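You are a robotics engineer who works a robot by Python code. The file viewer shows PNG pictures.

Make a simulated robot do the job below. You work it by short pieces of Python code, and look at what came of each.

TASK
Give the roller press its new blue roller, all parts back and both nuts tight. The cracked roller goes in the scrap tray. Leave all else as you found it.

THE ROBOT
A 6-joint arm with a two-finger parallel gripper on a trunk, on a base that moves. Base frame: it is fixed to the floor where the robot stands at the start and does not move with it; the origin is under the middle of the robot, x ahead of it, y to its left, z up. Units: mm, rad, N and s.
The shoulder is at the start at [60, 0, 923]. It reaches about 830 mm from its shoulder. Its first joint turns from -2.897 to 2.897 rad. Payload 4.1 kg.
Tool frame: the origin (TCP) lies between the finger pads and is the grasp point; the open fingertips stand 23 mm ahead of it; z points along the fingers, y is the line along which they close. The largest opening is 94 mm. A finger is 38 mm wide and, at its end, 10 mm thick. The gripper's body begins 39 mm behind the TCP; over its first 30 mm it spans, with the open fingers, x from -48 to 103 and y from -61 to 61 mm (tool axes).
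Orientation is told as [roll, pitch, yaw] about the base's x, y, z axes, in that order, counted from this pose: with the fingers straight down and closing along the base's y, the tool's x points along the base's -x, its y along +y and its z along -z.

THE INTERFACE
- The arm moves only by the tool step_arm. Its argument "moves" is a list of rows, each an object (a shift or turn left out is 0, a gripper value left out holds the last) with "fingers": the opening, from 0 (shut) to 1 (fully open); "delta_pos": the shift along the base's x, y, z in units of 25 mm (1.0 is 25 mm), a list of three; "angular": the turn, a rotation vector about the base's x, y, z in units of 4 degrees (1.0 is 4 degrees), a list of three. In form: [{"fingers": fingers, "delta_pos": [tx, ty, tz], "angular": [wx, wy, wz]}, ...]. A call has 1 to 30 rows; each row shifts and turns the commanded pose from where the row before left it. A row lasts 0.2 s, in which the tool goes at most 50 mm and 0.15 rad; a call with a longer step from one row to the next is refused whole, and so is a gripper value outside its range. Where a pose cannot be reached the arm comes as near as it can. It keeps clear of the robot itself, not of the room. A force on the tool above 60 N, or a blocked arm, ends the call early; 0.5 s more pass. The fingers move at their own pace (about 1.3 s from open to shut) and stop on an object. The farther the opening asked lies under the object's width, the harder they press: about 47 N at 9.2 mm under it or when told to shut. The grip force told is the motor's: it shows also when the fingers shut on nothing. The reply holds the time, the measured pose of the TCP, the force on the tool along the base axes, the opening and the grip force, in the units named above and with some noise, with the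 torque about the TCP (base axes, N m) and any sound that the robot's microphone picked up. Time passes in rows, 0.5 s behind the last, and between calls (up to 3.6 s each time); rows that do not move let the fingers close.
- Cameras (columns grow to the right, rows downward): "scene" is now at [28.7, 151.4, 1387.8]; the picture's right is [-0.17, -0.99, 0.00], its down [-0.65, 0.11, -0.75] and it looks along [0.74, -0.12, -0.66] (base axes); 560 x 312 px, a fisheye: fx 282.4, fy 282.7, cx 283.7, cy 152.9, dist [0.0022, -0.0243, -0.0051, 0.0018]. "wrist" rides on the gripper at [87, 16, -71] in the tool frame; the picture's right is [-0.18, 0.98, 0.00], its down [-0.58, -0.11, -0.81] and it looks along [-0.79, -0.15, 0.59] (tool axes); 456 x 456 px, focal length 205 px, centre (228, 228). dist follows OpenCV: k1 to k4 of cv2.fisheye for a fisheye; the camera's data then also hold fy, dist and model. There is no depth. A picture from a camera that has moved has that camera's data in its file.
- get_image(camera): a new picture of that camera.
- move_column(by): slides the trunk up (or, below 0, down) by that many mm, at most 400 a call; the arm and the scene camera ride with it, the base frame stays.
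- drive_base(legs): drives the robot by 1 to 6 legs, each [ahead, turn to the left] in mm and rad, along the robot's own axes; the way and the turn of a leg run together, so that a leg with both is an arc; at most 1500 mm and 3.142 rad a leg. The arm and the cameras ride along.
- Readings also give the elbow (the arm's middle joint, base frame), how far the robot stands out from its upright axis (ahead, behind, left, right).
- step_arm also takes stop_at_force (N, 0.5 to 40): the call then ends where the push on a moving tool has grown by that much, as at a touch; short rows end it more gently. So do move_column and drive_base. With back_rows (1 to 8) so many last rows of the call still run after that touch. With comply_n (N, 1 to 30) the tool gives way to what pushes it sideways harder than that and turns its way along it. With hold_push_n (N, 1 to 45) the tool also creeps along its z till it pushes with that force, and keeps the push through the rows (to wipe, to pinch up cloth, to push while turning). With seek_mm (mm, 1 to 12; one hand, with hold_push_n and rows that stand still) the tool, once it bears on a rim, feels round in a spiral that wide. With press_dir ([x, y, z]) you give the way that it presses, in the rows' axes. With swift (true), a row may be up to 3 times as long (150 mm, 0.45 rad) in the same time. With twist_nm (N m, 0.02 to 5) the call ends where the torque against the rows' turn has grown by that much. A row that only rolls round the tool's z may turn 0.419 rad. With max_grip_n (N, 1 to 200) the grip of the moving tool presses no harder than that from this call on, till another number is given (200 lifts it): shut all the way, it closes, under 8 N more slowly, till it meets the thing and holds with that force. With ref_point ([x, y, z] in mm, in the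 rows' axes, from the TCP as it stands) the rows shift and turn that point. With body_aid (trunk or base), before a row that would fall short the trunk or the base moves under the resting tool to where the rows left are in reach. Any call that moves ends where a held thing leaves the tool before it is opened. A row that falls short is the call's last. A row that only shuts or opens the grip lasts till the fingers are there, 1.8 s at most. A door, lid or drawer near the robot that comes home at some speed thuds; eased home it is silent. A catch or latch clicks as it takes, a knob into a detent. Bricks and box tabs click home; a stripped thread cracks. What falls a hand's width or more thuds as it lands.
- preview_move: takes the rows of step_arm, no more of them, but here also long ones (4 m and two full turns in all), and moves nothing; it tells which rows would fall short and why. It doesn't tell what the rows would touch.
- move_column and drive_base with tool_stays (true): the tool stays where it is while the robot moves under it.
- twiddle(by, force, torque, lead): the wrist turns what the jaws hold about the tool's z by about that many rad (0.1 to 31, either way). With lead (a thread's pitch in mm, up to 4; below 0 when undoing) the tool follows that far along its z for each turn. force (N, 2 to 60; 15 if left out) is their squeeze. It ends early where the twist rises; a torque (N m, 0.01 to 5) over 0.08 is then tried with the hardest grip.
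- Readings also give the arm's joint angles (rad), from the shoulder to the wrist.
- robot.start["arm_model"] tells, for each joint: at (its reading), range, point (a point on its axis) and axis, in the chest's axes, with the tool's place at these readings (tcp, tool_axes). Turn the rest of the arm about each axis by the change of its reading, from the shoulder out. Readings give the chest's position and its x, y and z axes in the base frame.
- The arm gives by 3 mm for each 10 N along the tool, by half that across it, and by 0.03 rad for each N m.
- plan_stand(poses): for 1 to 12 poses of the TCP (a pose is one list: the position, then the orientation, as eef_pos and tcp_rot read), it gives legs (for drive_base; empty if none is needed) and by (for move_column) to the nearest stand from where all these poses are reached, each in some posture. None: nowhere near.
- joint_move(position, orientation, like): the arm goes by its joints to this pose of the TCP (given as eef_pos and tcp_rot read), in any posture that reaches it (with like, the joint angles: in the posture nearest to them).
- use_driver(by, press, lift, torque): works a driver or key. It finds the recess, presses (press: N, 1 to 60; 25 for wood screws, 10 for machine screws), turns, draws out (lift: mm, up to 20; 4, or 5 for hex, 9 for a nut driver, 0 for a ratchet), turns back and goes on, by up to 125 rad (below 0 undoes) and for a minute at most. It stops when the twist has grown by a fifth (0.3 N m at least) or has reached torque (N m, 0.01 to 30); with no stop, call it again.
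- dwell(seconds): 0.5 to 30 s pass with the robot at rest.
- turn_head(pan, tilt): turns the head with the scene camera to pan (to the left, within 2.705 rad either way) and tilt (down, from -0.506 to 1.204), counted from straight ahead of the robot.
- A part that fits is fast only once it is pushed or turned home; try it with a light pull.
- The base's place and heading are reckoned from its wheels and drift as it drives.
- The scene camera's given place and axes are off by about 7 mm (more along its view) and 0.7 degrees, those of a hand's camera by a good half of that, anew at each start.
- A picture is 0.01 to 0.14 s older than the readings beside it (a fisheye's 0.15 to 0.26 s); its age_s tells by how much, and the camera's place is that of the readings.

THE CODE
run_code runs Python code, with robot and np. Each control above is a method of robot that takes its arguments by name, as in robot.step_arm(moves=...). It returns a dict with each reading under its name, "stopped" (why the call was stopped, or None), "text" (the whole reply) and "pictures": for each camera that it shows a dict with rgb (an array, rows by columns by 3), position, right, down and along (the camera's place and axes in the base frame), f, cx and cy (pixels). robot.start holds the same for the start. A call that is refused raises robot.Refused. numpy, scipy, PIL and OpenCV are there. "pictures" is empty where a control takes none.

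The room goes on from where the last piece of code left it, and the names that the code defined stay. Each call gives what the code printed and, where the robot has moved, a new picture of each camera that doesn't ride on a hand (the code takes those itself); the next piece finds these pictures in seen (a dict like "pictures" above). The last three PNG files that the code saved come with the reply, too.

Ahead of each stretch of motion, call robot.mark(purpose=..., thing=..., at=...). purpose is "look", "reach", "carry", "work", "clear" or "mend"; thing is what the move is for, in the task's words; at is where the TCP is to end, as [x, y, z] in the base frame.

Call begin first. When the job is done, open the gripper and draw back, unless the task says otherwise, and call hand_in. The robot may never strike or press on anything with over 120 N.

Request:
begin()

```text
The code runs in /workdir/runs/start0.
t: 0.0
eef_pos: [299.6, -308.6, 999.6]
tcp_rot: [0.0, 0.001, 0.0]
force: [1.0, 0.5, 0.7]
ft_torque: [-0.01, -0.04, -0.01]
finger_gap: 94.2
gripper_force: 0.1
joint angles: [0.908, 0.065, 0.0, 1.778, 0.0, 1.3, -0.908]
elbow: [93.1, -43.6, 1231.2]
trunk travel left (down, up): [-353.0, 237.0]
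robot x, y, heading: [3.0, 2.7, 0.003]
stands out: [352.0, 263.0, 275.0, 369.0]
chest position: [-0.9, 1.0, 923.4]
chest axes: [[1.0, 0.0, 0.0], [0.0, 1.0, 0.0], [0.0, 0.0, 1.0]]
head pan, tilt: [-0.168, 0.726]
at 0 s; pictures: scene
```

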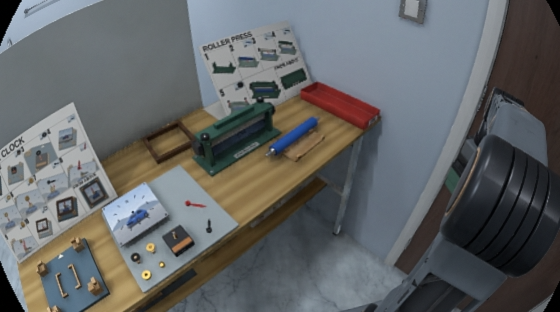

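```python
import json
from PIL import Image
s=robot.start
for k,v in s.items():
    if k not in('pictures','text'): print(k,v)
p=s['pictures']['scene']
print({k:v for k,v in p.items() if k!='rgb'})
def save(p,name,box=None,scale=3):
    im=Image.fromarray(np.asarray(p['rgb']).astype(np.uint8))
    if box: im=im.crop(box)
    im=im.resize((int(im.width*scale),int(im.height*scale)),Image.BICUBIC)
    im.save(name)
save(p,'a.png',(170,10,400,190),5)
w=robot.get_image(camera='wrist')
print(w['text'])
save(w['pictures']['wrist'],'w.png',None,2)
```

```text
stopped None
t 0.0
eef_pos [299.6, -308.6, 999.6]
tcp_rot [0.0, 0.001, 0.0]
force [1.0, 0.5, 0.7]
ft_torque [-0.01, -0.04, -0.01]
finger_gap 94.2
gripper_force 0.1
joint angles [0.908, 0.065, 0.0, 1.778, 0.0, 1.3, -0.908]
elbow [93.1, -43.6, 1231.2]
trunk travel left (down, up) [-353.0, 237.0]
robot x, y, heading [3.0, 2.7, 0.003]
stands out [352.0, 263.0, 275.0, 369.0]
chest position [-0.9, 1.0, 923.4]
chest axes [[1.0, 0.0, 0.0], [0.0, 1.0, 0.0], [0.0, 0.0, 1.0]]
head pan, tilt [-0.168, 0.726]
arm_model {'at': [0.90809, 0.0644, 0.0, 1.77797, -0.00017, 1.2994, -0.90792], 'range': [[-2.86234, 2.86234], [-1.46608, 2.05949], [0.0, 0.0], [0.03491, 2.56563], [-2.86234, 2.86234], [-2.00713, 2.00713], [-3.00197, 3.00197]], 'point': [[60.0, 0.0, -160.8], [60.0, 0.0, 0.1], [63.7, -4.7, 93.5], [94.6, -44.3, 309.3], [164.5, -133.8, 315.3], [300.2, -307.8, 253.8], [300.2, -307.8, 183.8]], 'axis': [[0.0, 0.0, -1.0], [0.7883, 0.6153, 0.0], [0.0, 0.0, 0.0], [0.7883, 0.6153, 0.0], [0.5927, -0.7595, -0.2682], [0.7883, 0.6153, -0.0001], [-0.0002, 0.0001, -1.0]], 'slides': [False, False, False, False, False, False, False], 'tcp': [300.2, -307.8, 76.8], 'tool_axes': [[-1.0, 0.0001, 0.0002], [0.0001, 1.0, 0.0001], [-0.0002, 0.0001, -1.0]]}
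{'position': array([  28.7,  151.4, 1387.8]), 'right': array([-0.1664, -0.9861,  0.    ]), 'down': array([-0.6542,  0.1104, -0.7482]), 'along': array([ 0.7378, -0.1245, -0.6634]), 'f': 282.4, 'cx': 283.7, 'cy': 152.9, 'fy': 282.7, 'dist': array([ 0.0022, -0.0243, -0.0051,  0.0018]), 'model': 'fisheye', 'age_s': 0.2}
taken
at 0 s; pictures: a.png, w.png
```

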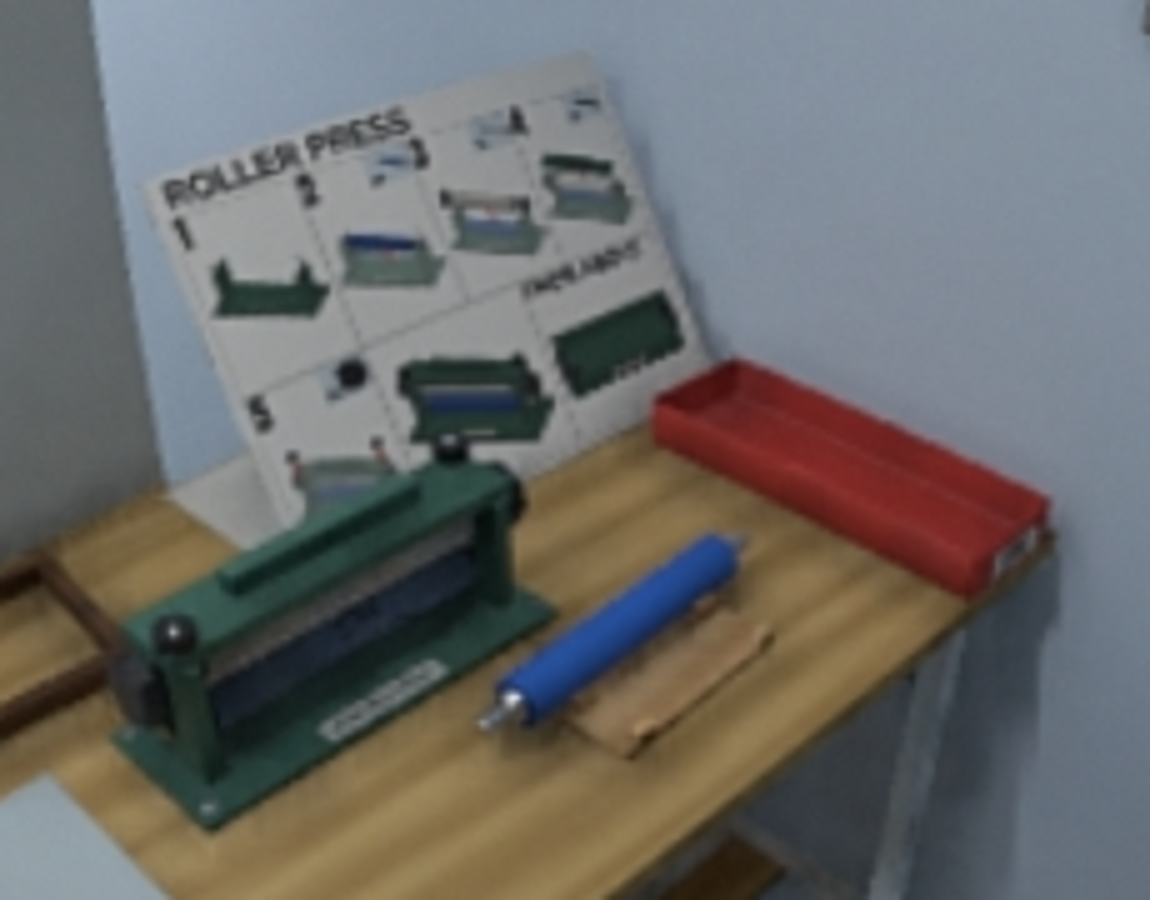

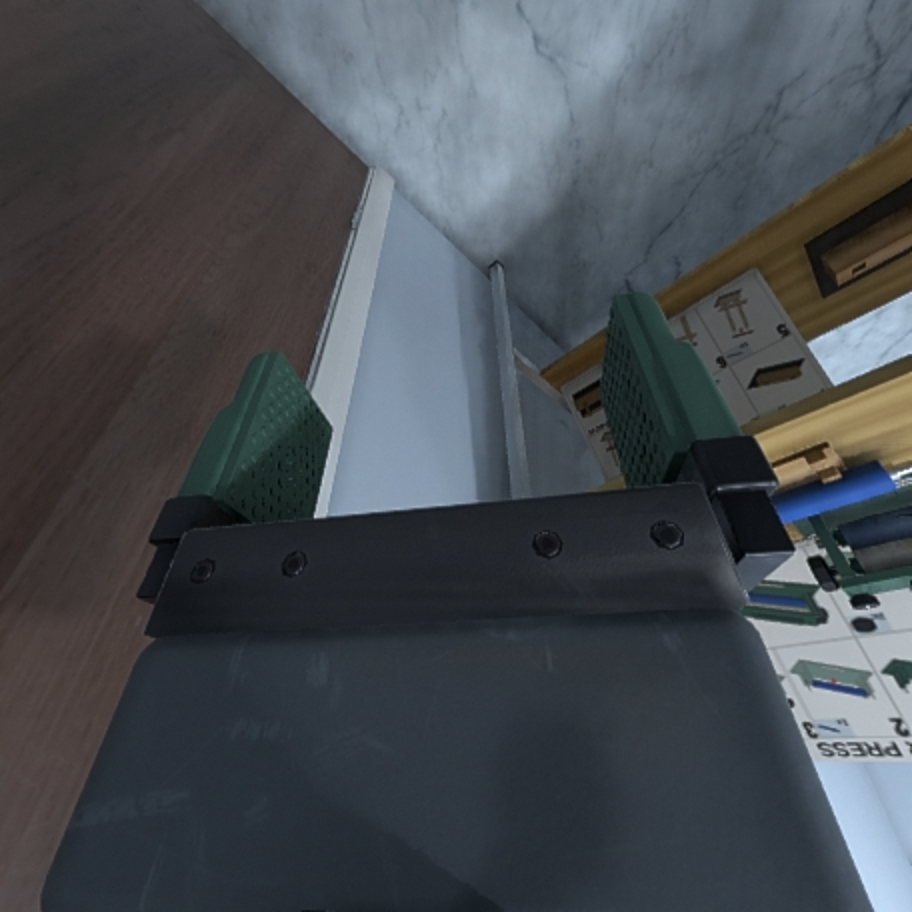

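```python
import cv2
from scipy.spatial.transform import Rotation as Rot
def ray(p,u,v):
    fx=p['f']; fy=p.get('fy',fx)
    x=(u-p['cx'])/fx; y=(v-p['cy'])/fy
    if p.get('model')=='fisheye':
        td=np.hypot(x,y); k=p['dist']; t=td
        for _ in range(30):
            t=td/(1+k[0]*t**2+k[1]*t**4+k[2]*t**6+k[3]*t**8)
        d=np.array([x/max(td,1e-9)*np.sin(t),y/max(td,1e-9)*np.sin(t),np.cos(t)])
    else: d=np.array([x,y,1.]);d/=np.linalg.norm(d)
    return np.array(p['position'],float), d[0]*np.array(p['right'])+d[1]*np.array(p['down'])+d[2]*np.array(p['along'])
def proj(p,P):
    P=np.atleast_2d(np.array(P,float))-np.array(p['position'])
    x=P@np.array(p['right']);y=P@np.array(p['down']);z=P@np.array(p['along'])
    fx=p['f']; fy=p.get('fy',fx)
    if p.get('model')=='fisheye':
        r=np.hypot(x,y);t=np.arctan2(r,z);k=p['dist']
        td=t*(1+k[0]*t**2+k[1]*t**4+k[2]*t**6+k[3]*t**8)
        return np.stack([p['cx']+fx*td*x/np.maximum(r,1e-9),p['cy']+fy*td*y/np.maximum(r,1e-9)],-1).squeeze()
    return np.stack([p['cx']+fx*x/z,p['cy']+fy*y/z],-1).squeeze()
def atz(p,u,v,z):
    o,d=ray(p,u,v); return o+d*(z-o[2])/d[2]
def tri(obs):
    A=np.zeros((3,3));b=np.zeros(3);R=[]
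    for p,u,v in obs:
        o,d=ray(p,u,v);M=np.eye(3)-np.outer(d,d);A+=M;b+=M@o;R.append((o,M))
    X=np.linalg.solve(A,b)
    return X,[round(float(np.linalg.norm(M@(X-o))),1) for o,M in R]
def snap(cam,n=6):
    ps=[robot.get_image(camera=cam)['pictures'][cam] for _ in range(n)]
    p=dict(ps[-1]); p['rgb']=np.mean([np.asarray(q['rgb'],float) for q in ps],0)
    for k in('position','right','down','along'): p[k]=np.mean([q[k] for q in ps],0)
    return p
from PIL import ImageDraw
def show(p,name,box=None,scale=3,gamma=1.0,grid=20,pts=None,flip=False):
    a=np.asarray(p['rgb'],float)/255
    a=(np.clip(a,0,1)**gamma*255).astype(np.uint8)
    im=Image.fromarray(a)
    if box is None: box=(0,0,im.width,im.height)
    im=im.crop(box); im=im.resize((int(im.width*scale),int(im.height*scale)),Image.BICUBIC)
    if flip: im=im.rotate(180)
    d=ImageDraw.Draw(im)
    def T(u,v):
        x=(u+0.5-box[0])*scale;y=(v+0.5-box[1])*scale
        if flip: x=im.width-x;y=im.height-y
        return x,y
    if grid:
        for u in range(-(-box[0]//grid)*grid,box[2],grid):
            x,_=T(u,0); d.line([(x,0),(x,8)],fill='yellow'); d.text((x+2,8),str(u),fill='yellow')
        for v in range(-(-box[1]//grid)*grid,box[3],grid):
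            _,y=T(0,v); d.line([(0,y),(8,y)],fill='yellow'); d.text((10,y-4),str(v),fill='yellow')
    if pts is not None:
        for u,v in np.atleast_2d(pts):
            x,y=T(u,v); d.line([(x-4,y),(x+4,y)],fill='red'); d.line([(x,y-4),(x,y+4)],fill='red')
    im.save(name)
np.set_printoptions(precision=3,suppress=True)
S0=snap('scene');W0=snap('wrist')
print({k:v for k,v in W0.items() if k!='rgb'})
show(S0,'a.png',(170,70,400,190),5,0.7,10)
show(W0,'w.png',(356,160,456,400),5,0.7,10)
show(S0,'b.png',None,2.5,0.8,20)
```

```text
{'position': array([ 213. , -291.2, 1072.4]), 'right': array([0.185, 0.983, 0.001]), 'down': array([ 0.581, -0.11 ,  0.806]), 'along': array([ 0.792, -0.149, -0.591]), 'f': 205.0, 'cx': 228.0, 'cy': 228.0, 'age_s': 0.117}
at 0 s; pictures: a.png, w.png, b.png
```

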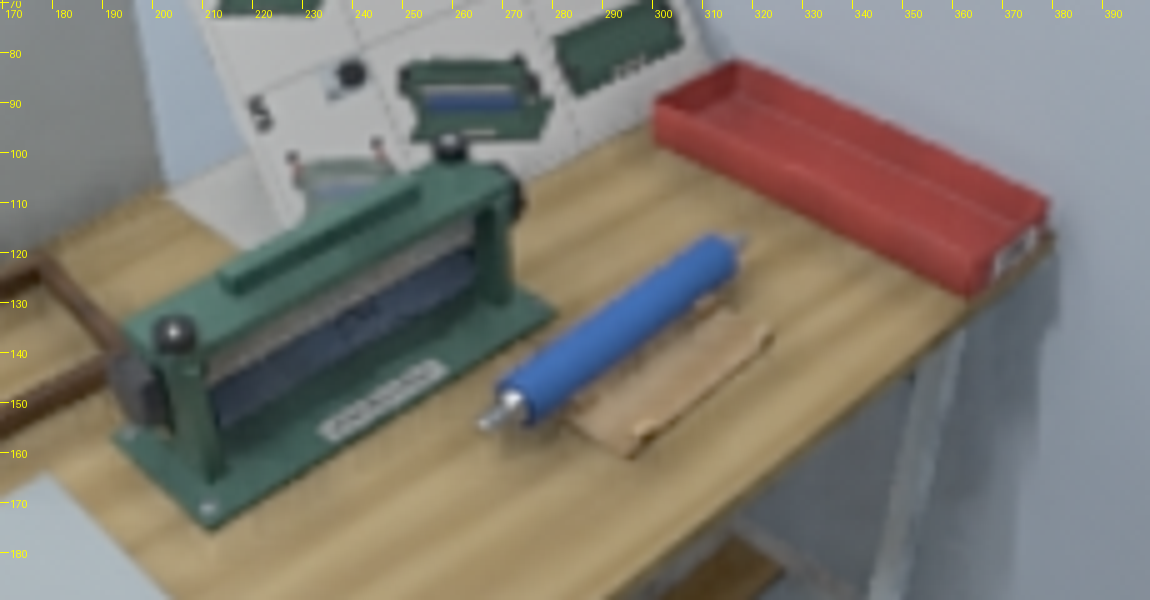

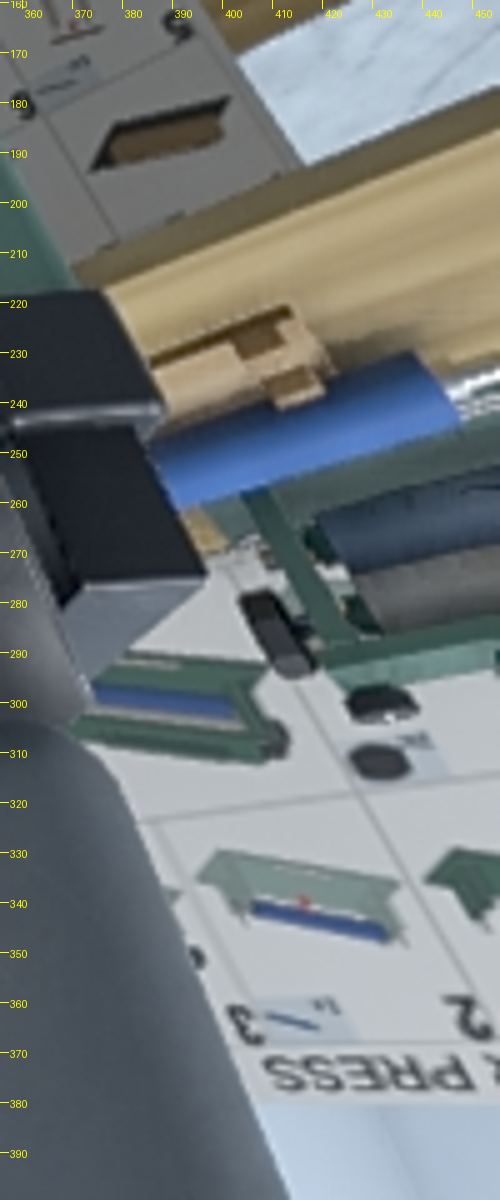

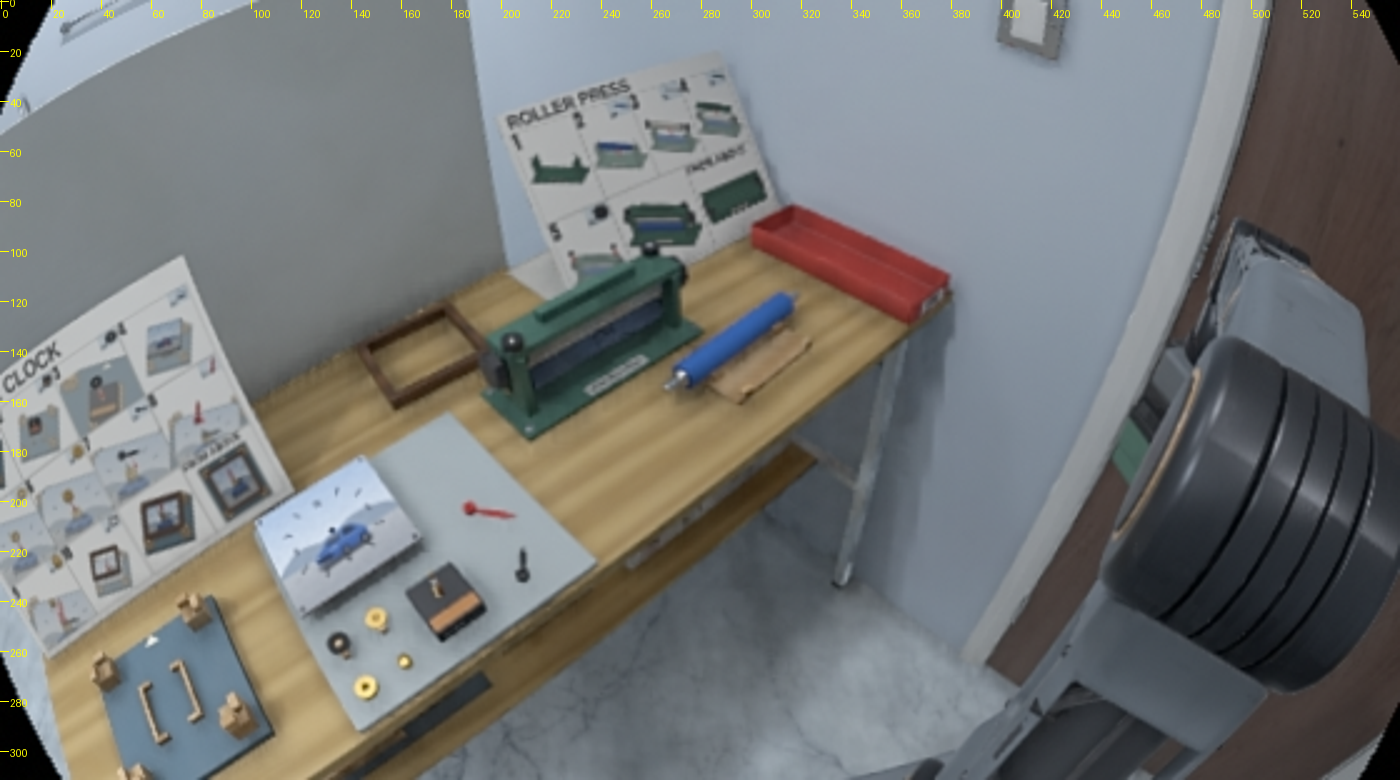

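```python
print('nutR',tri([(S0,259.3,99),(W0,431.5,300)]))
print('blueL',tri([(S0,272.5,150),(W0,443,237)]))
print('cradle corner',tri([(S0,294.8,160.5),(W0,413.5,221)]))
for z in (800,830):
  print(z)
  for n,(u,v) in dict(t1=(380,117),t2=(238,227),t3=(130,310),pb1=(212,175),pb2=(280,132),pb3=(191.5,157),tr1=(362,128),tr2=(300,97),back=(202,107),back2=(103,159),tl=(17,262),mat1=(179,165),mat2=(238,225)).items():
    print(n,atz(S0,u,v,z))
for n,(u,v) in dict(leg=(336,234),wall=(388,264),wall2=(404,275),wall3=(312,215)).items(): print(n,atz(S0,u,v,0))
for n,(u,v) in dict(leg=(248,131),wall=(186,84),wall2=(98,0),wall3=(280,172)).items(): print(n,atz(W0,u,v,0))
```

```text
nutR (array([805.5  , 100.802, 923.377]), [5.6, 5.6])
blueL (array([647.591,  81.115, 840.213]), [5.7, 5.7])
cradle corner (array([613.424,  20.539, 817.712]), [7.4, 7.4])
800
t1 [ 826.444 -360.549  800.   ]
t2 [428.16  199.062 800.   ]
t3 [218.857 467.261 800.   ]
pb1 [620.878 265.788 800.   ]
pb2 [790.967  35.641 800.   ]
pb3 [712.037 335.324 800.   ]
tr1 [ 768.533 -259.071  800.   ]
tr2 [1012.622  -82.624  800.   ]
back [1011.294  318.947  800.   ]
back2 [757.357 682.03  800.   ]
tl [319.061 938.101 800.   ]
mat1 [680.719 374.128 800.   ]
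mat2 [434.209 198.657 800.   ]
830
t1 [ 785.729 -334.42   830.   ]
t2 [407.772 196.629 830.   ]
t3 [209.151 451.141 830.   ]
pb1 [590.654 259.95  830.   ]
pb2 [752.063  41.55  830.   ]
pb3 [677.161 325.937 830.   ]
tr1 [ 730.774 -238.122  830.   ]
tr2 [962.405 -70.68  830.   ]
back [961.145 310.395 830.   ]
back2 [720.168 654.948 830.   ]
tl [304.242 897.949 830.   ]
mat1 [647.442 362.76  830.   ]
mat2 [413.513 196.245 830.   ]
leg [ 827.412 -289.318    0.   ]
wall [ 566.29  -522.923    0.   ]
wall2 [ 474.23  -589.196    0.   ]
wall3 [ 987.673 -183.516    0.   ]
leg [ 803.379 -291.884    0.   ]
wall [ 533.795 -543.657    0.   ]
wall2 [ 233.807 -758.946    0.   ]
wall3 [1112.579 -118.375    0.   ]
at 0 s; pictures: none, as the robot has not moved
```

```python
th=0.625
A=np.array([np.cos(th),np.sin(th),0]);L=np.array([-np.sin(th),np.cos(th),0])
def tf(P): P=np.array(P);return np.array([P@A,P@L,P[2]])
X,e=tri([(S0,326,184),(W0,271,186)]);print('shelf',X,tf(X),e)
for n,(u,v,z) in dict(t1=(380,117,810),t2=(238,227,810),t3=(130,310,810),pb1=(212,175,810),pb2=(280,132,815),pb3=(191.5,157,815),tr1=(362,128,810),tr2=(300,97,810),tr3=(317,82,850),tr4=(378.5,110,850),nutL=(204,136,923),nutR=(259.3,99,923),bl=(272.5,150,842),br=(313,120,842),back=(202,107,810),mat1=(179,165,810),mat2=(238,225,810),sheetR=(312,82,810),fr=(158,163,810)).items():
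    X=atz(S0,u,v,z);print(n,X,tf(X))
poses=[[805,100,925,0,0,th+1.57],[660,290,925,0,0,th+1.57],[906,-209,850,0,0,th],[720,0,842,0,0,th+1.57]]
print(robot.plan_stand(poses=poses))
show(S0,'a.png',(190,15,320,120),9,0.8,10)
```

```text
shelf [ 916.406 -213.554  338.235] [ 618.221 -709.372  338.235] [8.9, 8.9]
t1 [ 812.873 -351.84   810.   ] [ 453.349 -760.938  810.   ]
t2 [421.364 198.251 810.   ] [457.707 -85.765 810.   ]
t3 [215.622 461.888 810.   ] [445.11  248.414 810.   ]
pb1 [610.803 263.842 810.   ] [ 649.712 -143.413  810.   ]
pb2 [771.515  38.595 815.   ] [ 648.252 -420.112  815.   ]
pb3 [694.599 330.63  815.   ] [ 756.745 -138.279  815.   ]
tr1 [ 755.947 -252.088  810.   ] [ 465.549 -646.737  810.   ]
tr2 [995.883 -78.643 810.   ] [ 761.611 -646.465  810.   ]
tr3 [1040.85 -159.61  850.  ] [ 750.704 -738.437  850.   ]
tr4 [ 802.494 -331.648  850.   ] [ 456.747 -738.492  850.   ]
nutL [650.808 268.087 923.   ] [ 684.638 -163.377  923.   ]
nutR [816.433  98.168 923.   ] [ 719.535 -398.082  923.   ]
bl [653.905  79.398 842.   ] [ 576.749 -318.209  842.   ]
br [784.557 -76.734 842.   ] [ 591.349 -521.27   842.   ]
back [994.578 316.096 810.   ] [ 991.513 -325.582  810.   ]
mat1 [669.627 370.339 810.   ] [759.727 -91.466 810.   ]
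mat2 [427.311 197.853 810.   ] [462.297 -89.567 810.   ]
sheetR [1118.997 -160.365  810.   ] [ 813.636 -784.772  810.   ]
fr [690.08  444.165 810.   ] [819.509 -43.562 810.   ]
{'stopped': None, 'text': 'legs: [[0.0, -0.197], [382.4, 0.0], [0.0, 0.197]]\nby: 0.0', 'legs': [[0.0, -0.197], [382.4, 0.0], [0.0, 0.197]], 'by': 0.0, 'pictures': {}}
at 0 s; pictures: scene, a.png
```

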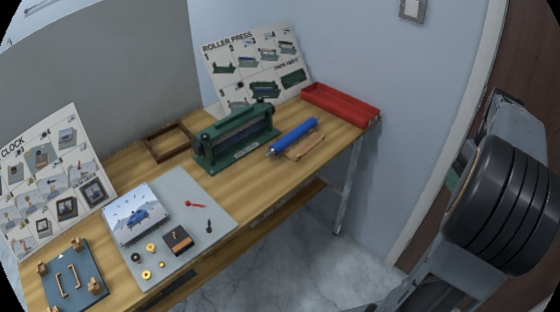

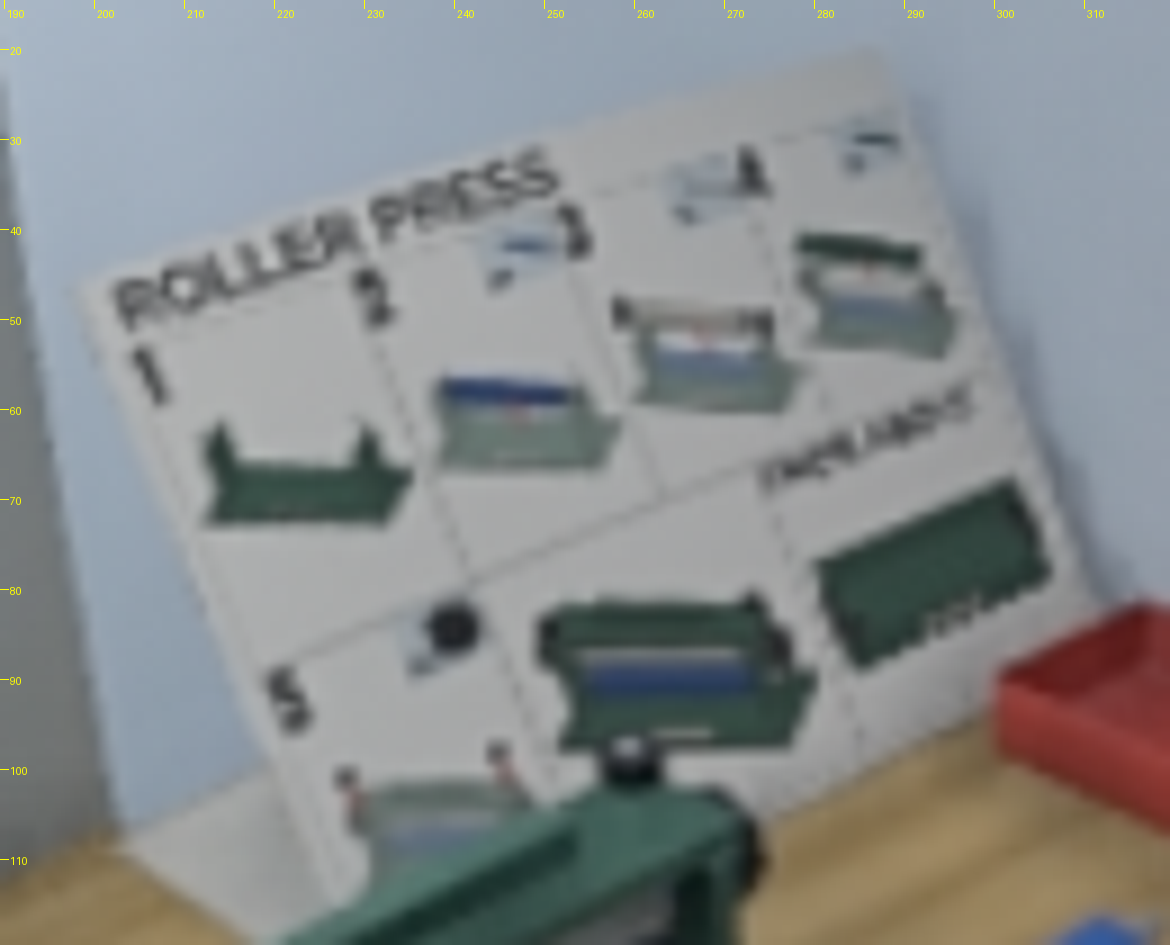

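```python
R0=np.diag([-1.,1,-1])
last=dict(robot.start)
def Rof(rpy): return Rot.from_euler('xyz',rpy)
def brief(r):
    global last
    if 'eef_pos' in r: last=r
    print({k:r.get(k) for k in('t','eef_pos','tcp_rot','force','ft_torque','finger_gap','gripper_force','stopped')})
    skip=('t:','eef_pos','tcp_rot','force:','ft_torque','finger_gap','gripper_force','elbow','trunk travel','robot x','stands out','chest','head pan')
    for l in r['text'].split('\n'):
        if not l.startswith(skip): print('   ',l)
    return r
def path_rows(wps,p0=None,r0=None,v=45,w=0.14,blend=25,fingers=None,ease=True):
    """wps: list of (pos, rpy or None). Corner-rounded path, resampled to rows."""
    p0=np.array(last['eef_pos'] if p0 is None else p0,float); r0=Rof(last['tcp_rot'] if r0 is None else r0)
    P=[p0];Rs=[r0]
    for p,r in wps:
        P.append(np.array(p,float)); Rs.append(Rs[-1] if r is None else (r if isinstance(r,Rot) else Rof(r)))
    n=len(P)-1
    def pose(s):
        i=min(int(s),n-1);f=s-i
        return P[i]+(P[i+1]-P[i])*f, Rot.from_rotvec((Rs[i+1]*Rs[i].inv()).as_rotvec()*f)*Rs[i]
    ln=[max(np.linalg.norm(P[i+1]-P[i]),1e-6) for i in range(n)]
    ss=np.linspace(0,n,n*200+1);pp=[];rr=[]
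    for s in ss:
        p,r=pose(s);k=int(round(s))
        if 0<k<n:
            b=min(blend,ln[k-1]*.45,ln[k]*.45);s0=k-b/ln[k-1];s1=k+b/ln[k]
            if s0<s<s1:
                t=0.5*(s-s0)/(k-s0) if s<k else 0.5+0.5*(s-k)/(s1-k)
                p=(1-t)**2*pose(s0)[0]+2*t*(1-t)*P[k]+t*t*pose(s1)[0]
        pp.append(p);rr.append(r)
    c=[0]
    for i in range(1,len(ss)):
        c.append(c[-1]+max(np.linalg.norm(pp[i]-pp[i-1])/v,(rr[i]*rr[i-1].inv()).magnitude()/w,1e-9))
    c=np.array(c);T=c[-1]
    if ease and T>1:
        m=max(int(np.ceil(T-1.35)),0); wts=np.array([.5]+[1]*m+[.6,.25])
    else: wts=np.ones(max(int(np.ceil(T)),1))
    cs=np.cumsum(wts)/wts.sum()*T
    pp=np.array(pp);rows=[];pl=p0;rl=r0
    for x in cs:
        p=np.array([np.interp(x,c,pp[:,j]) for j in range(3)]); r=pose(np.interp(x,c,ss))[1]
        row={'delta_pos':((p-pl)/25).tolist(),'angular':((r*rl.inv()).as_rotvec()/np.radians(4)).tolist()}
        if fingers is not None: row['fingers']=float(fingers)
        rows.append(row);pl=p;rl=r
    return rows
def go(wps,fingers=None,v=45,w=0.14,blend=25,p0=None,r0=None,extra=[],**kw):
    rows=path_rows(wps,p0,r0,v,w,blend,fingers)+list(extra)
    while rows:
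        r=robot.step_arm(moves=rows[:30],**kw);rows=rows[30:]
        if r['stopped']: break
    return brief(r)
robot.mark(purpose='reach',thing='roller press',at=[290,-80,1090])
r=go([([290,-80,1090],[0,0,0.35])])
print(r['stands out'],r['elbow'])
```

```text
{'t': 2.0, 'eef_pos': [289.9, -80.8, 1089.5], 'tcp_rot': [0.001, -0.002, 0.348], 'force': [0.5, -0.2, 0.1], 'ft_torque': [-0.01, 0.02, -0.01], 'finger_gap': 94.2, 'gripper_force': 0.0, 'stopped': None}
    joint angles: [0.333, -0.415, 0.0, 1.965, 0.002, 1.59, -0.679]
    joints allow a turn about the tool's z of: [3.665, -2.269]
[341.0, 263.0, 275.0, 268.0] [-27.4, 31.1, 1221.3]
at 2 s; pictures: scene
```

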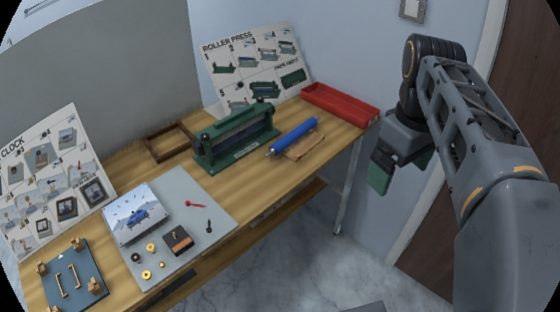

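```python
tgt=190*A-325*L
d=tgt[:2]-np.array([3,2.7]);h=np.arctan2(d[1],d[0]);print(tgt,h,np.linalg.norm(d))
robot.mark(purpose='reach',thing='roller press',at=(tgt+290*A-80*L+[0,0,1090]).tolist())
r=brief(robot.drive_base(legs=[[0,float(h)],[float(np.linalg.norm(d)),0],[0,float(th-h)]]))
print(r['robot x, y, heading'],r['chest position'],r['chest axes'])
S1=snap('scene');W1=snap('wrist')
show(S1,'a.png',None,2.5,0.8,20)
show(W1,'w.png',None,2.5,0.8,20,flip=True)
```

```text
[ 344.24  -152.395    0.   ] -0.4265925678698464 374.83167266684507
{'t': 8.1, 'eef_pos': [622.7, -54.9, 1089.6], 'tcp_rot': [0.002, -0.004, 0.964], 'force': [0.6, 0.2, -0.9], 'ft_torque': [-0.01, 0.02, 0.0], 'finger_gap': 94.2, 'gripper_force': 0.1, 'stopped': None}
    joint angles: [0.335, -0.414, 0.0, 1.965, 0.003, 1.59, -0.689]
[339.5, -155.4, 0.604] [338.3, -155.9, 923.0] [[0.8198, 0.5726, 0.0001], [-0.5726, 0.8198, -0.0001], [-0.0001, 0.0, 1.0]]
at 8 s; pictures: scene, a.png, w.png
```

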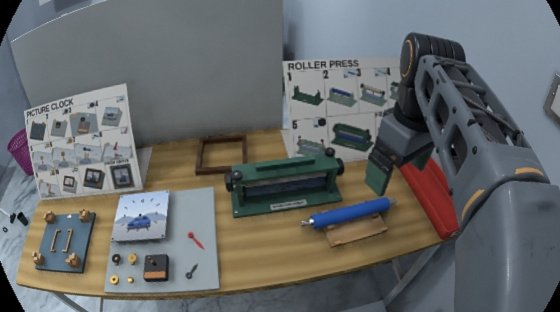

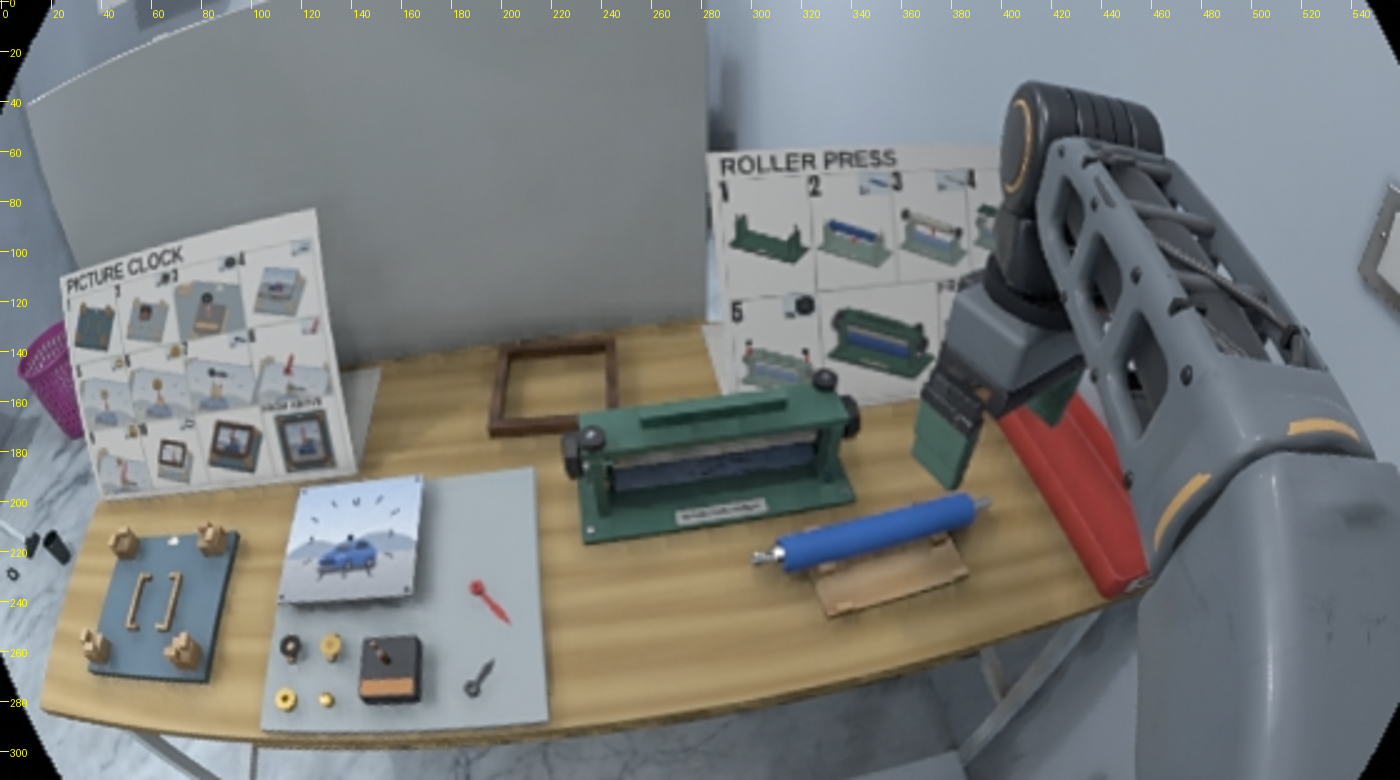

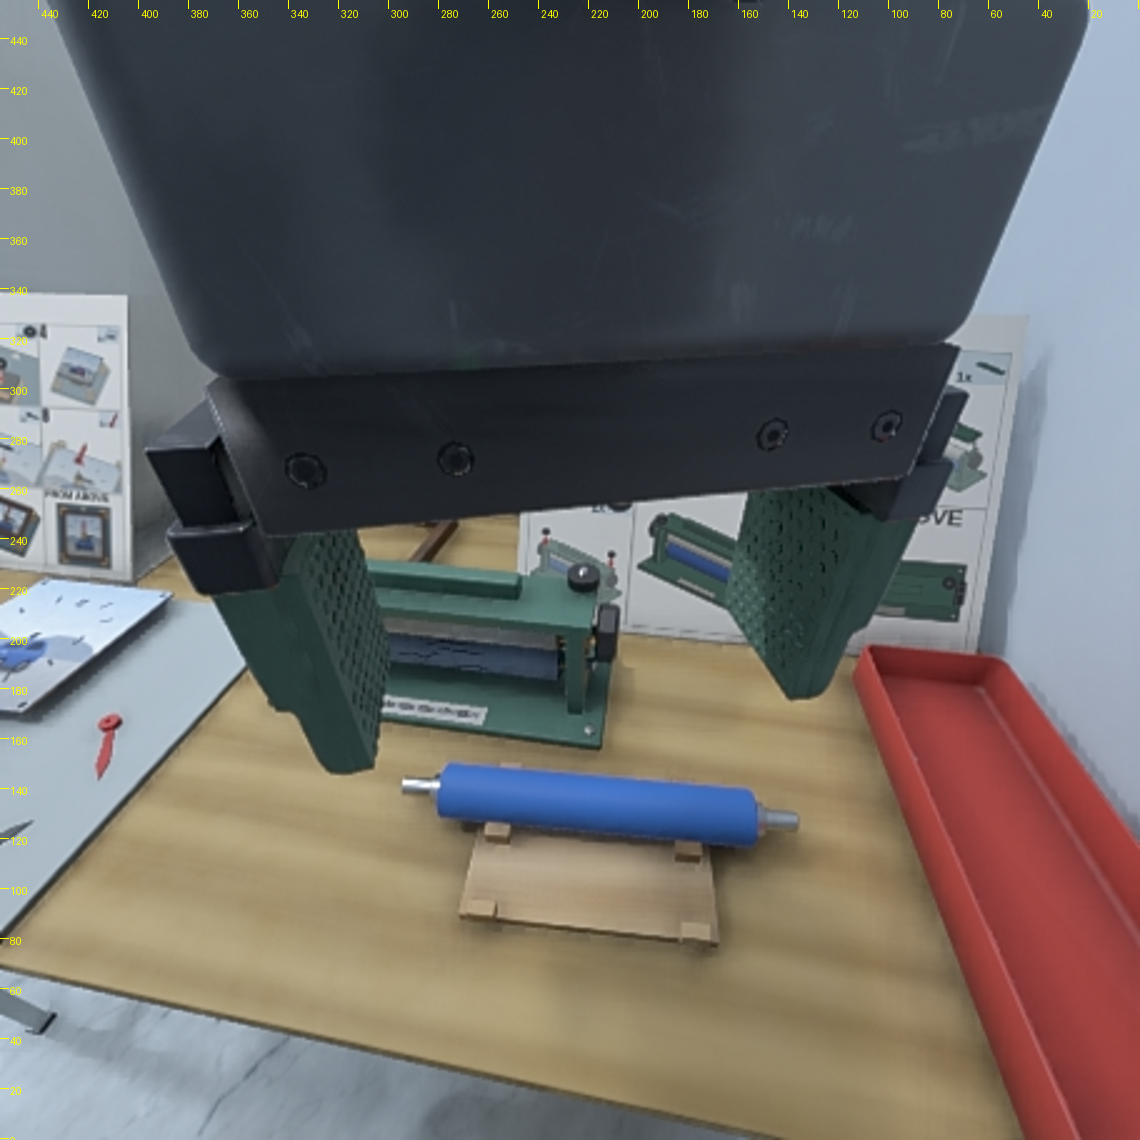

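```python
show(S1,'a.png',(215,135,405,255),7,0.7,10)
show(W1,'w.png',(125,65,315,245),7,0.7,10,flip=True)
show(S1,'b.png',(280,55,405,165),9,0.9,10)
print({k:v for k,v in W1.items() if k!='rgb'})
print({k:v for k,v in S1.items() if k!='rgb'})
```

```text
{'position': array([ 559.1, -116.1, 1161.4]), 'right': array([-0.704,  0.71 ,  0.001]), 'down': array([0.42 , 0.415, 0.807]), 'along': array([ 0.573,  0.569, -0.59 ]), 'f': 205.0, 'cx': 228.0, 'cy': 228.0, 'age_s': 0.122}
{'position': array([ 275.5,  -15.1, 1387.8]), 'right': array([ 0.428, -0.904,  0.   ]), 'down': array([-0.6  , -0.284, -0.748]), 'along': array([ 0.676,  0.32 , -0.663]), 'f': 282.4, 'cx': 283.7, 'cy': 152.9, 'fy': 282.7, 'dist': array([ 0.002, -0.024, -0.005,  0.002]), 'model': 'fisheye', 'age_s': 0.205}
at 8 s; pictures: a.png, w.png, b.png
```

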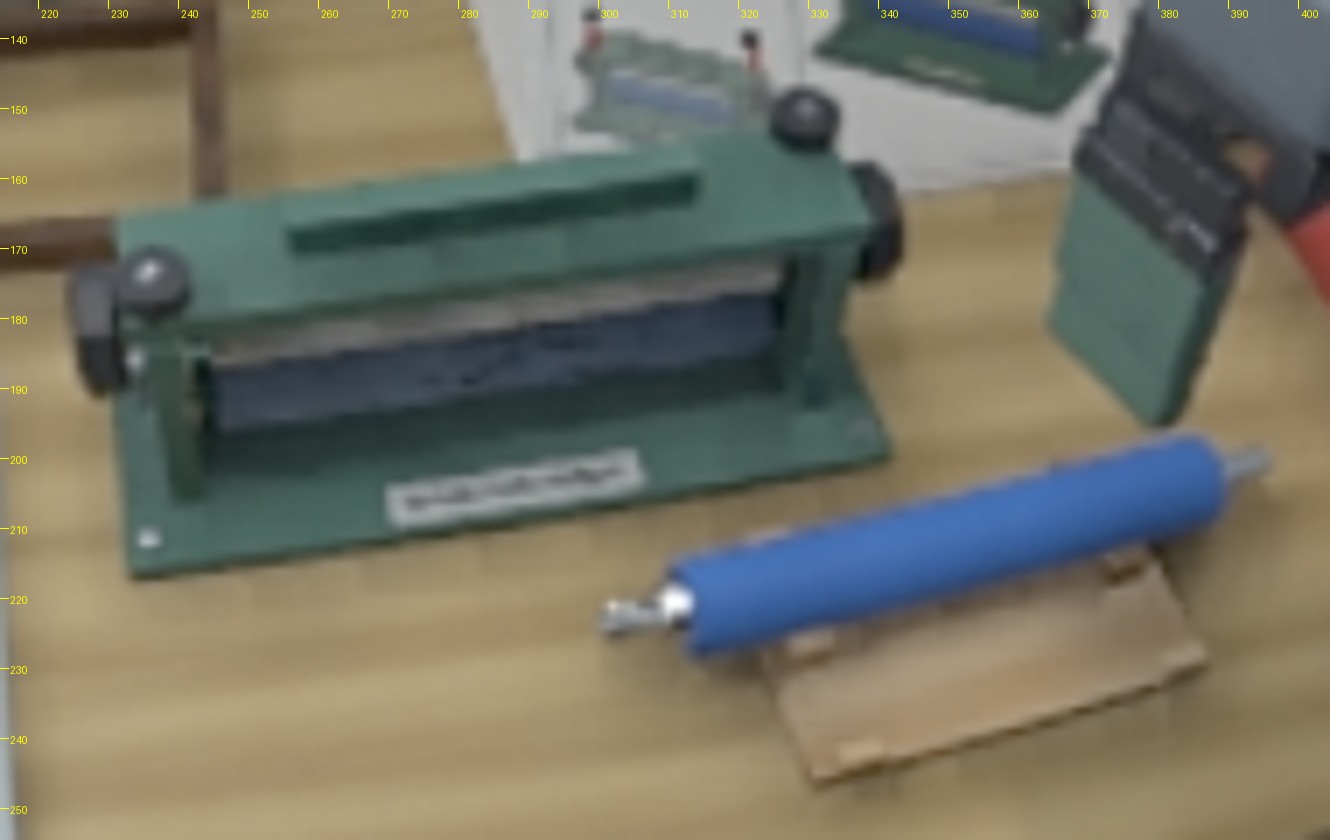

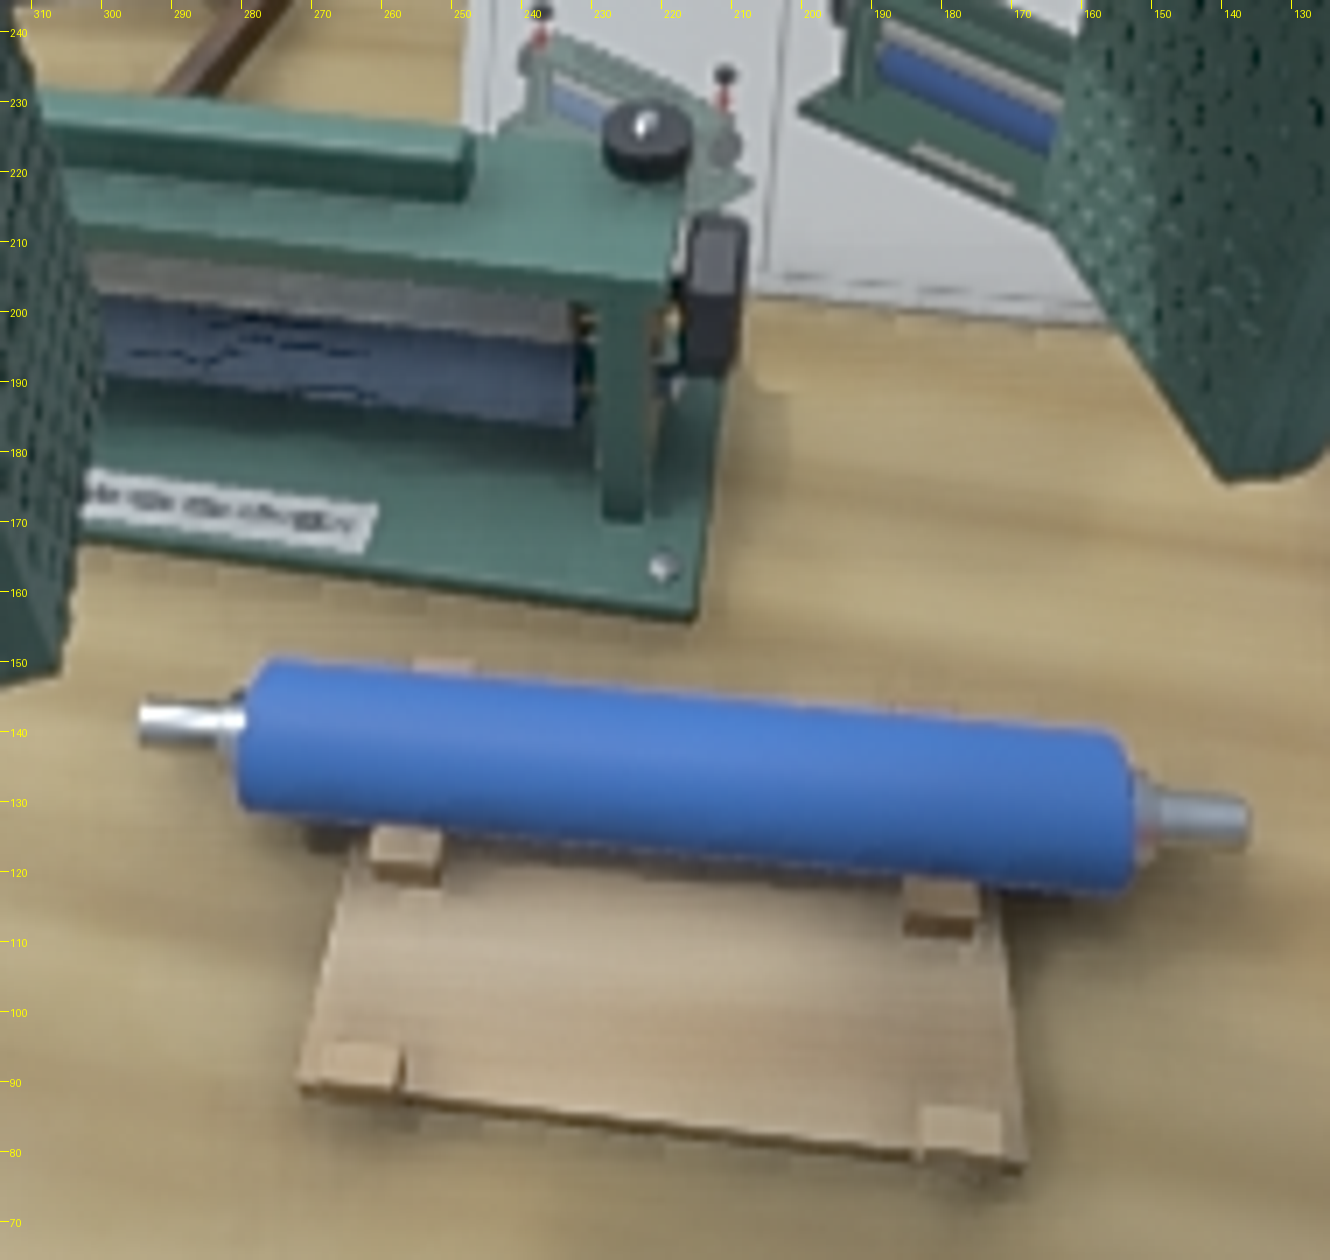

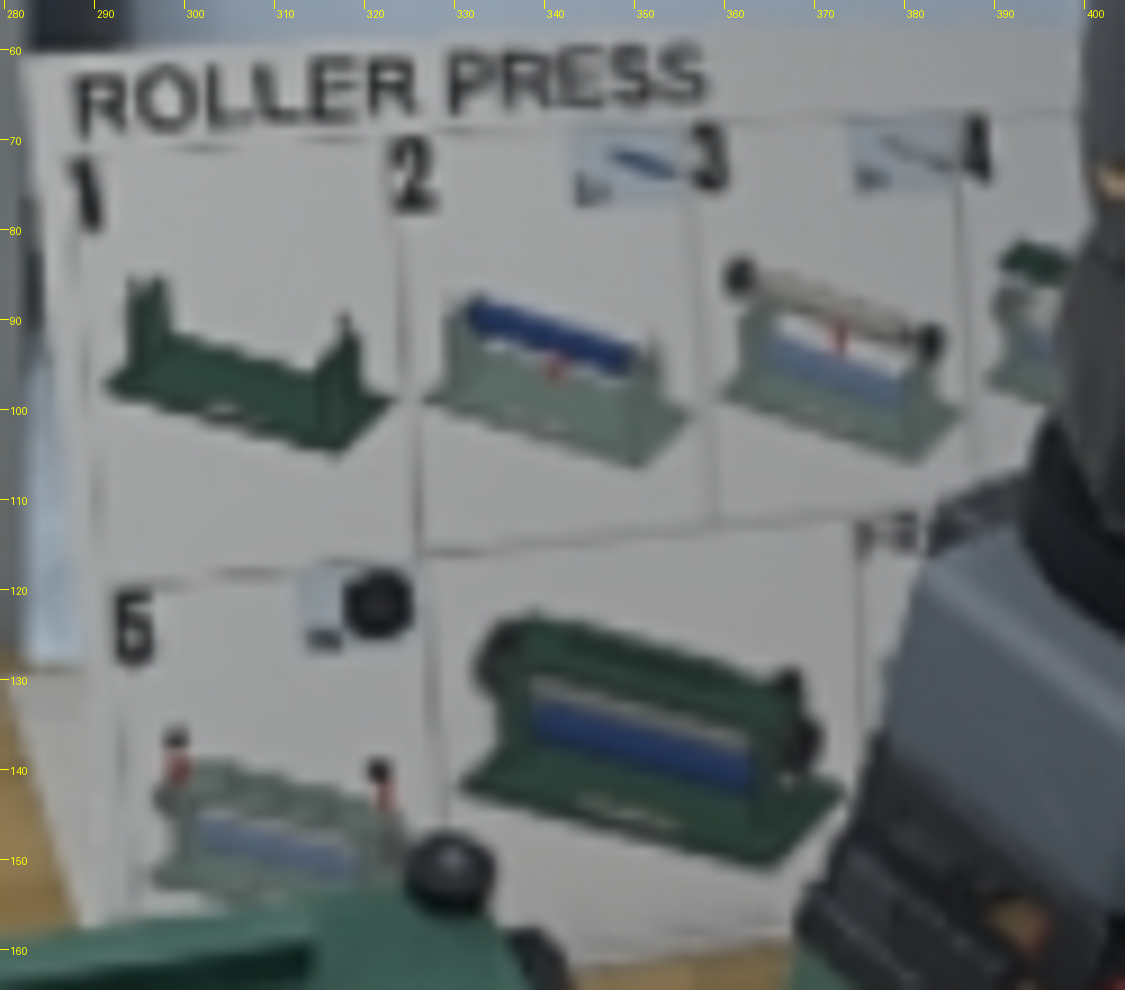

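```python
PICS={'S1':S1,'W1':W1};OBS=[]
def add(pn,box,sc,flip,**pts):
    for n,(x,y) in pts.items():
        u,v=(box[2]-x/sc,box[3]-y/sc) if flip else (box[0]+x/sc,box[1]+y/sc)
        OBS[:]=[o for o in OBS if not(o[0]==pn and o[1]==n)]
        OBS.append((pn,n,u,v))
add('S1',(215,135,405,255),7,False,nutR=(805,112),nutL=(151,274),scrR=(861,431),scrL=(149,539),blueL=(606,620),blueR=(1268,461),ribR=(697,172),ribL=(288,228),brFR=(868,225),crL=(816,785),crR=(1208,661),baseFR=(890,455),baseFL=(130,572),postR=(812,405),postL=(188,500),brBL=(116,217))
add('W1',(125,65,315,245),7,True,nutR=(647,128),scrR=(663,565),blueL=(139,722),blueR=(1249,818),ribR=(468,160),brFR=(670,281),crL=(298,1084),crR=(1026,1163),baseFR=(695,610),postR=(623,521))
names=sorted({o[1] for o in OBS})
for n in names:
    ob=[(PICS[o[0]],o[2],o[3]) for o in OBS if o[1]==n]
    if len(ob)>1:
        X,e=tri(ob);print(n,X,tf(X),e)
```

```text
baseFR [750.884  40.344 816.371] [ 632.544 -406.623  816.371] [4.3, 4.3]
blueL [618.713 100.704 847.653] [ 560.675 -280.34   847.653] [5.2, 5.2]
blueR [786.336 -96.894 839.031] [ 580.997 -538.66   839.031] [4.1, 4.1]
brFR [770.495  69.95  907.604] [ 665.771 -394.088  907.604] [3.6, 3.6]
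crL [602.096  18.532 826.253] [ 499.121 -337.256  826.253] [3.7, 3.7]
crR [692.657 -94.797 835.446] [ 506.254 -482.148  835.446] [5.2, 5.2]
nutR [799.012 105.252 924.121] [ 709.552 -382.144  924.121] [3.7, 3.7]
postR [757.206  74.282 820.627] [ 657.529 -382.799  820.627] [5.3, 5.3]
ribR [753.083 129.178 924.602] [ 686.304 -335.868  924.602] [3.3, 3.3]
scrR [751.677  53.358 823.285] [ 640.802 -396.533  823.285] [4.3, 4.3]
at 8 s; pictures: none, as the robot has not moved
```

```python
TOOL={'W1':(np.array(last['eef_pos']),np.array(last['tcp_rot']))}
def look(n,scene=False,k=6):
    PICS['W'+n]=snap('wrist',k);TOOL['W'+n]=(np.array(last['eef_pos']),np.array(last['tcp_rot']))
    PICS['W'+n]['gap']=last['finger_gap']
    if scene: PICS['S'+n]=snap('scene',k)
    return PICS['W'+n]
W1['gap']=94.2
robot.mark(purpose='reach',thing='right nut',at=[799,105,935])
r=go([([797,103,995],[0,0,-0.1])],fingers=0.5)
W2=look('2',True)
show(W2,'w.png',None,2.5,0.7,20,flip=True)
```

```text
{'t': 10.5, 'eef_pos': [797.6, 103.3, 992.8], 'tcp_rot': [-0.001, 0.001, -0.1], 'force': [-0.8, 0.9, -0.4], 'ft_torque': [-0.03, -0.02, 0.01], 'finger_gap': 46.6, 'gripper_force': 0.1, 'stopped': None}
    joint angles: [0.106, 0.312, 0.0, 1.477, -0.002, 1.353, 0.604]
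    joints allow a turn about the tool's z of: [2.269, -3.491]
at 10 s; pictures: scene, w.png
```

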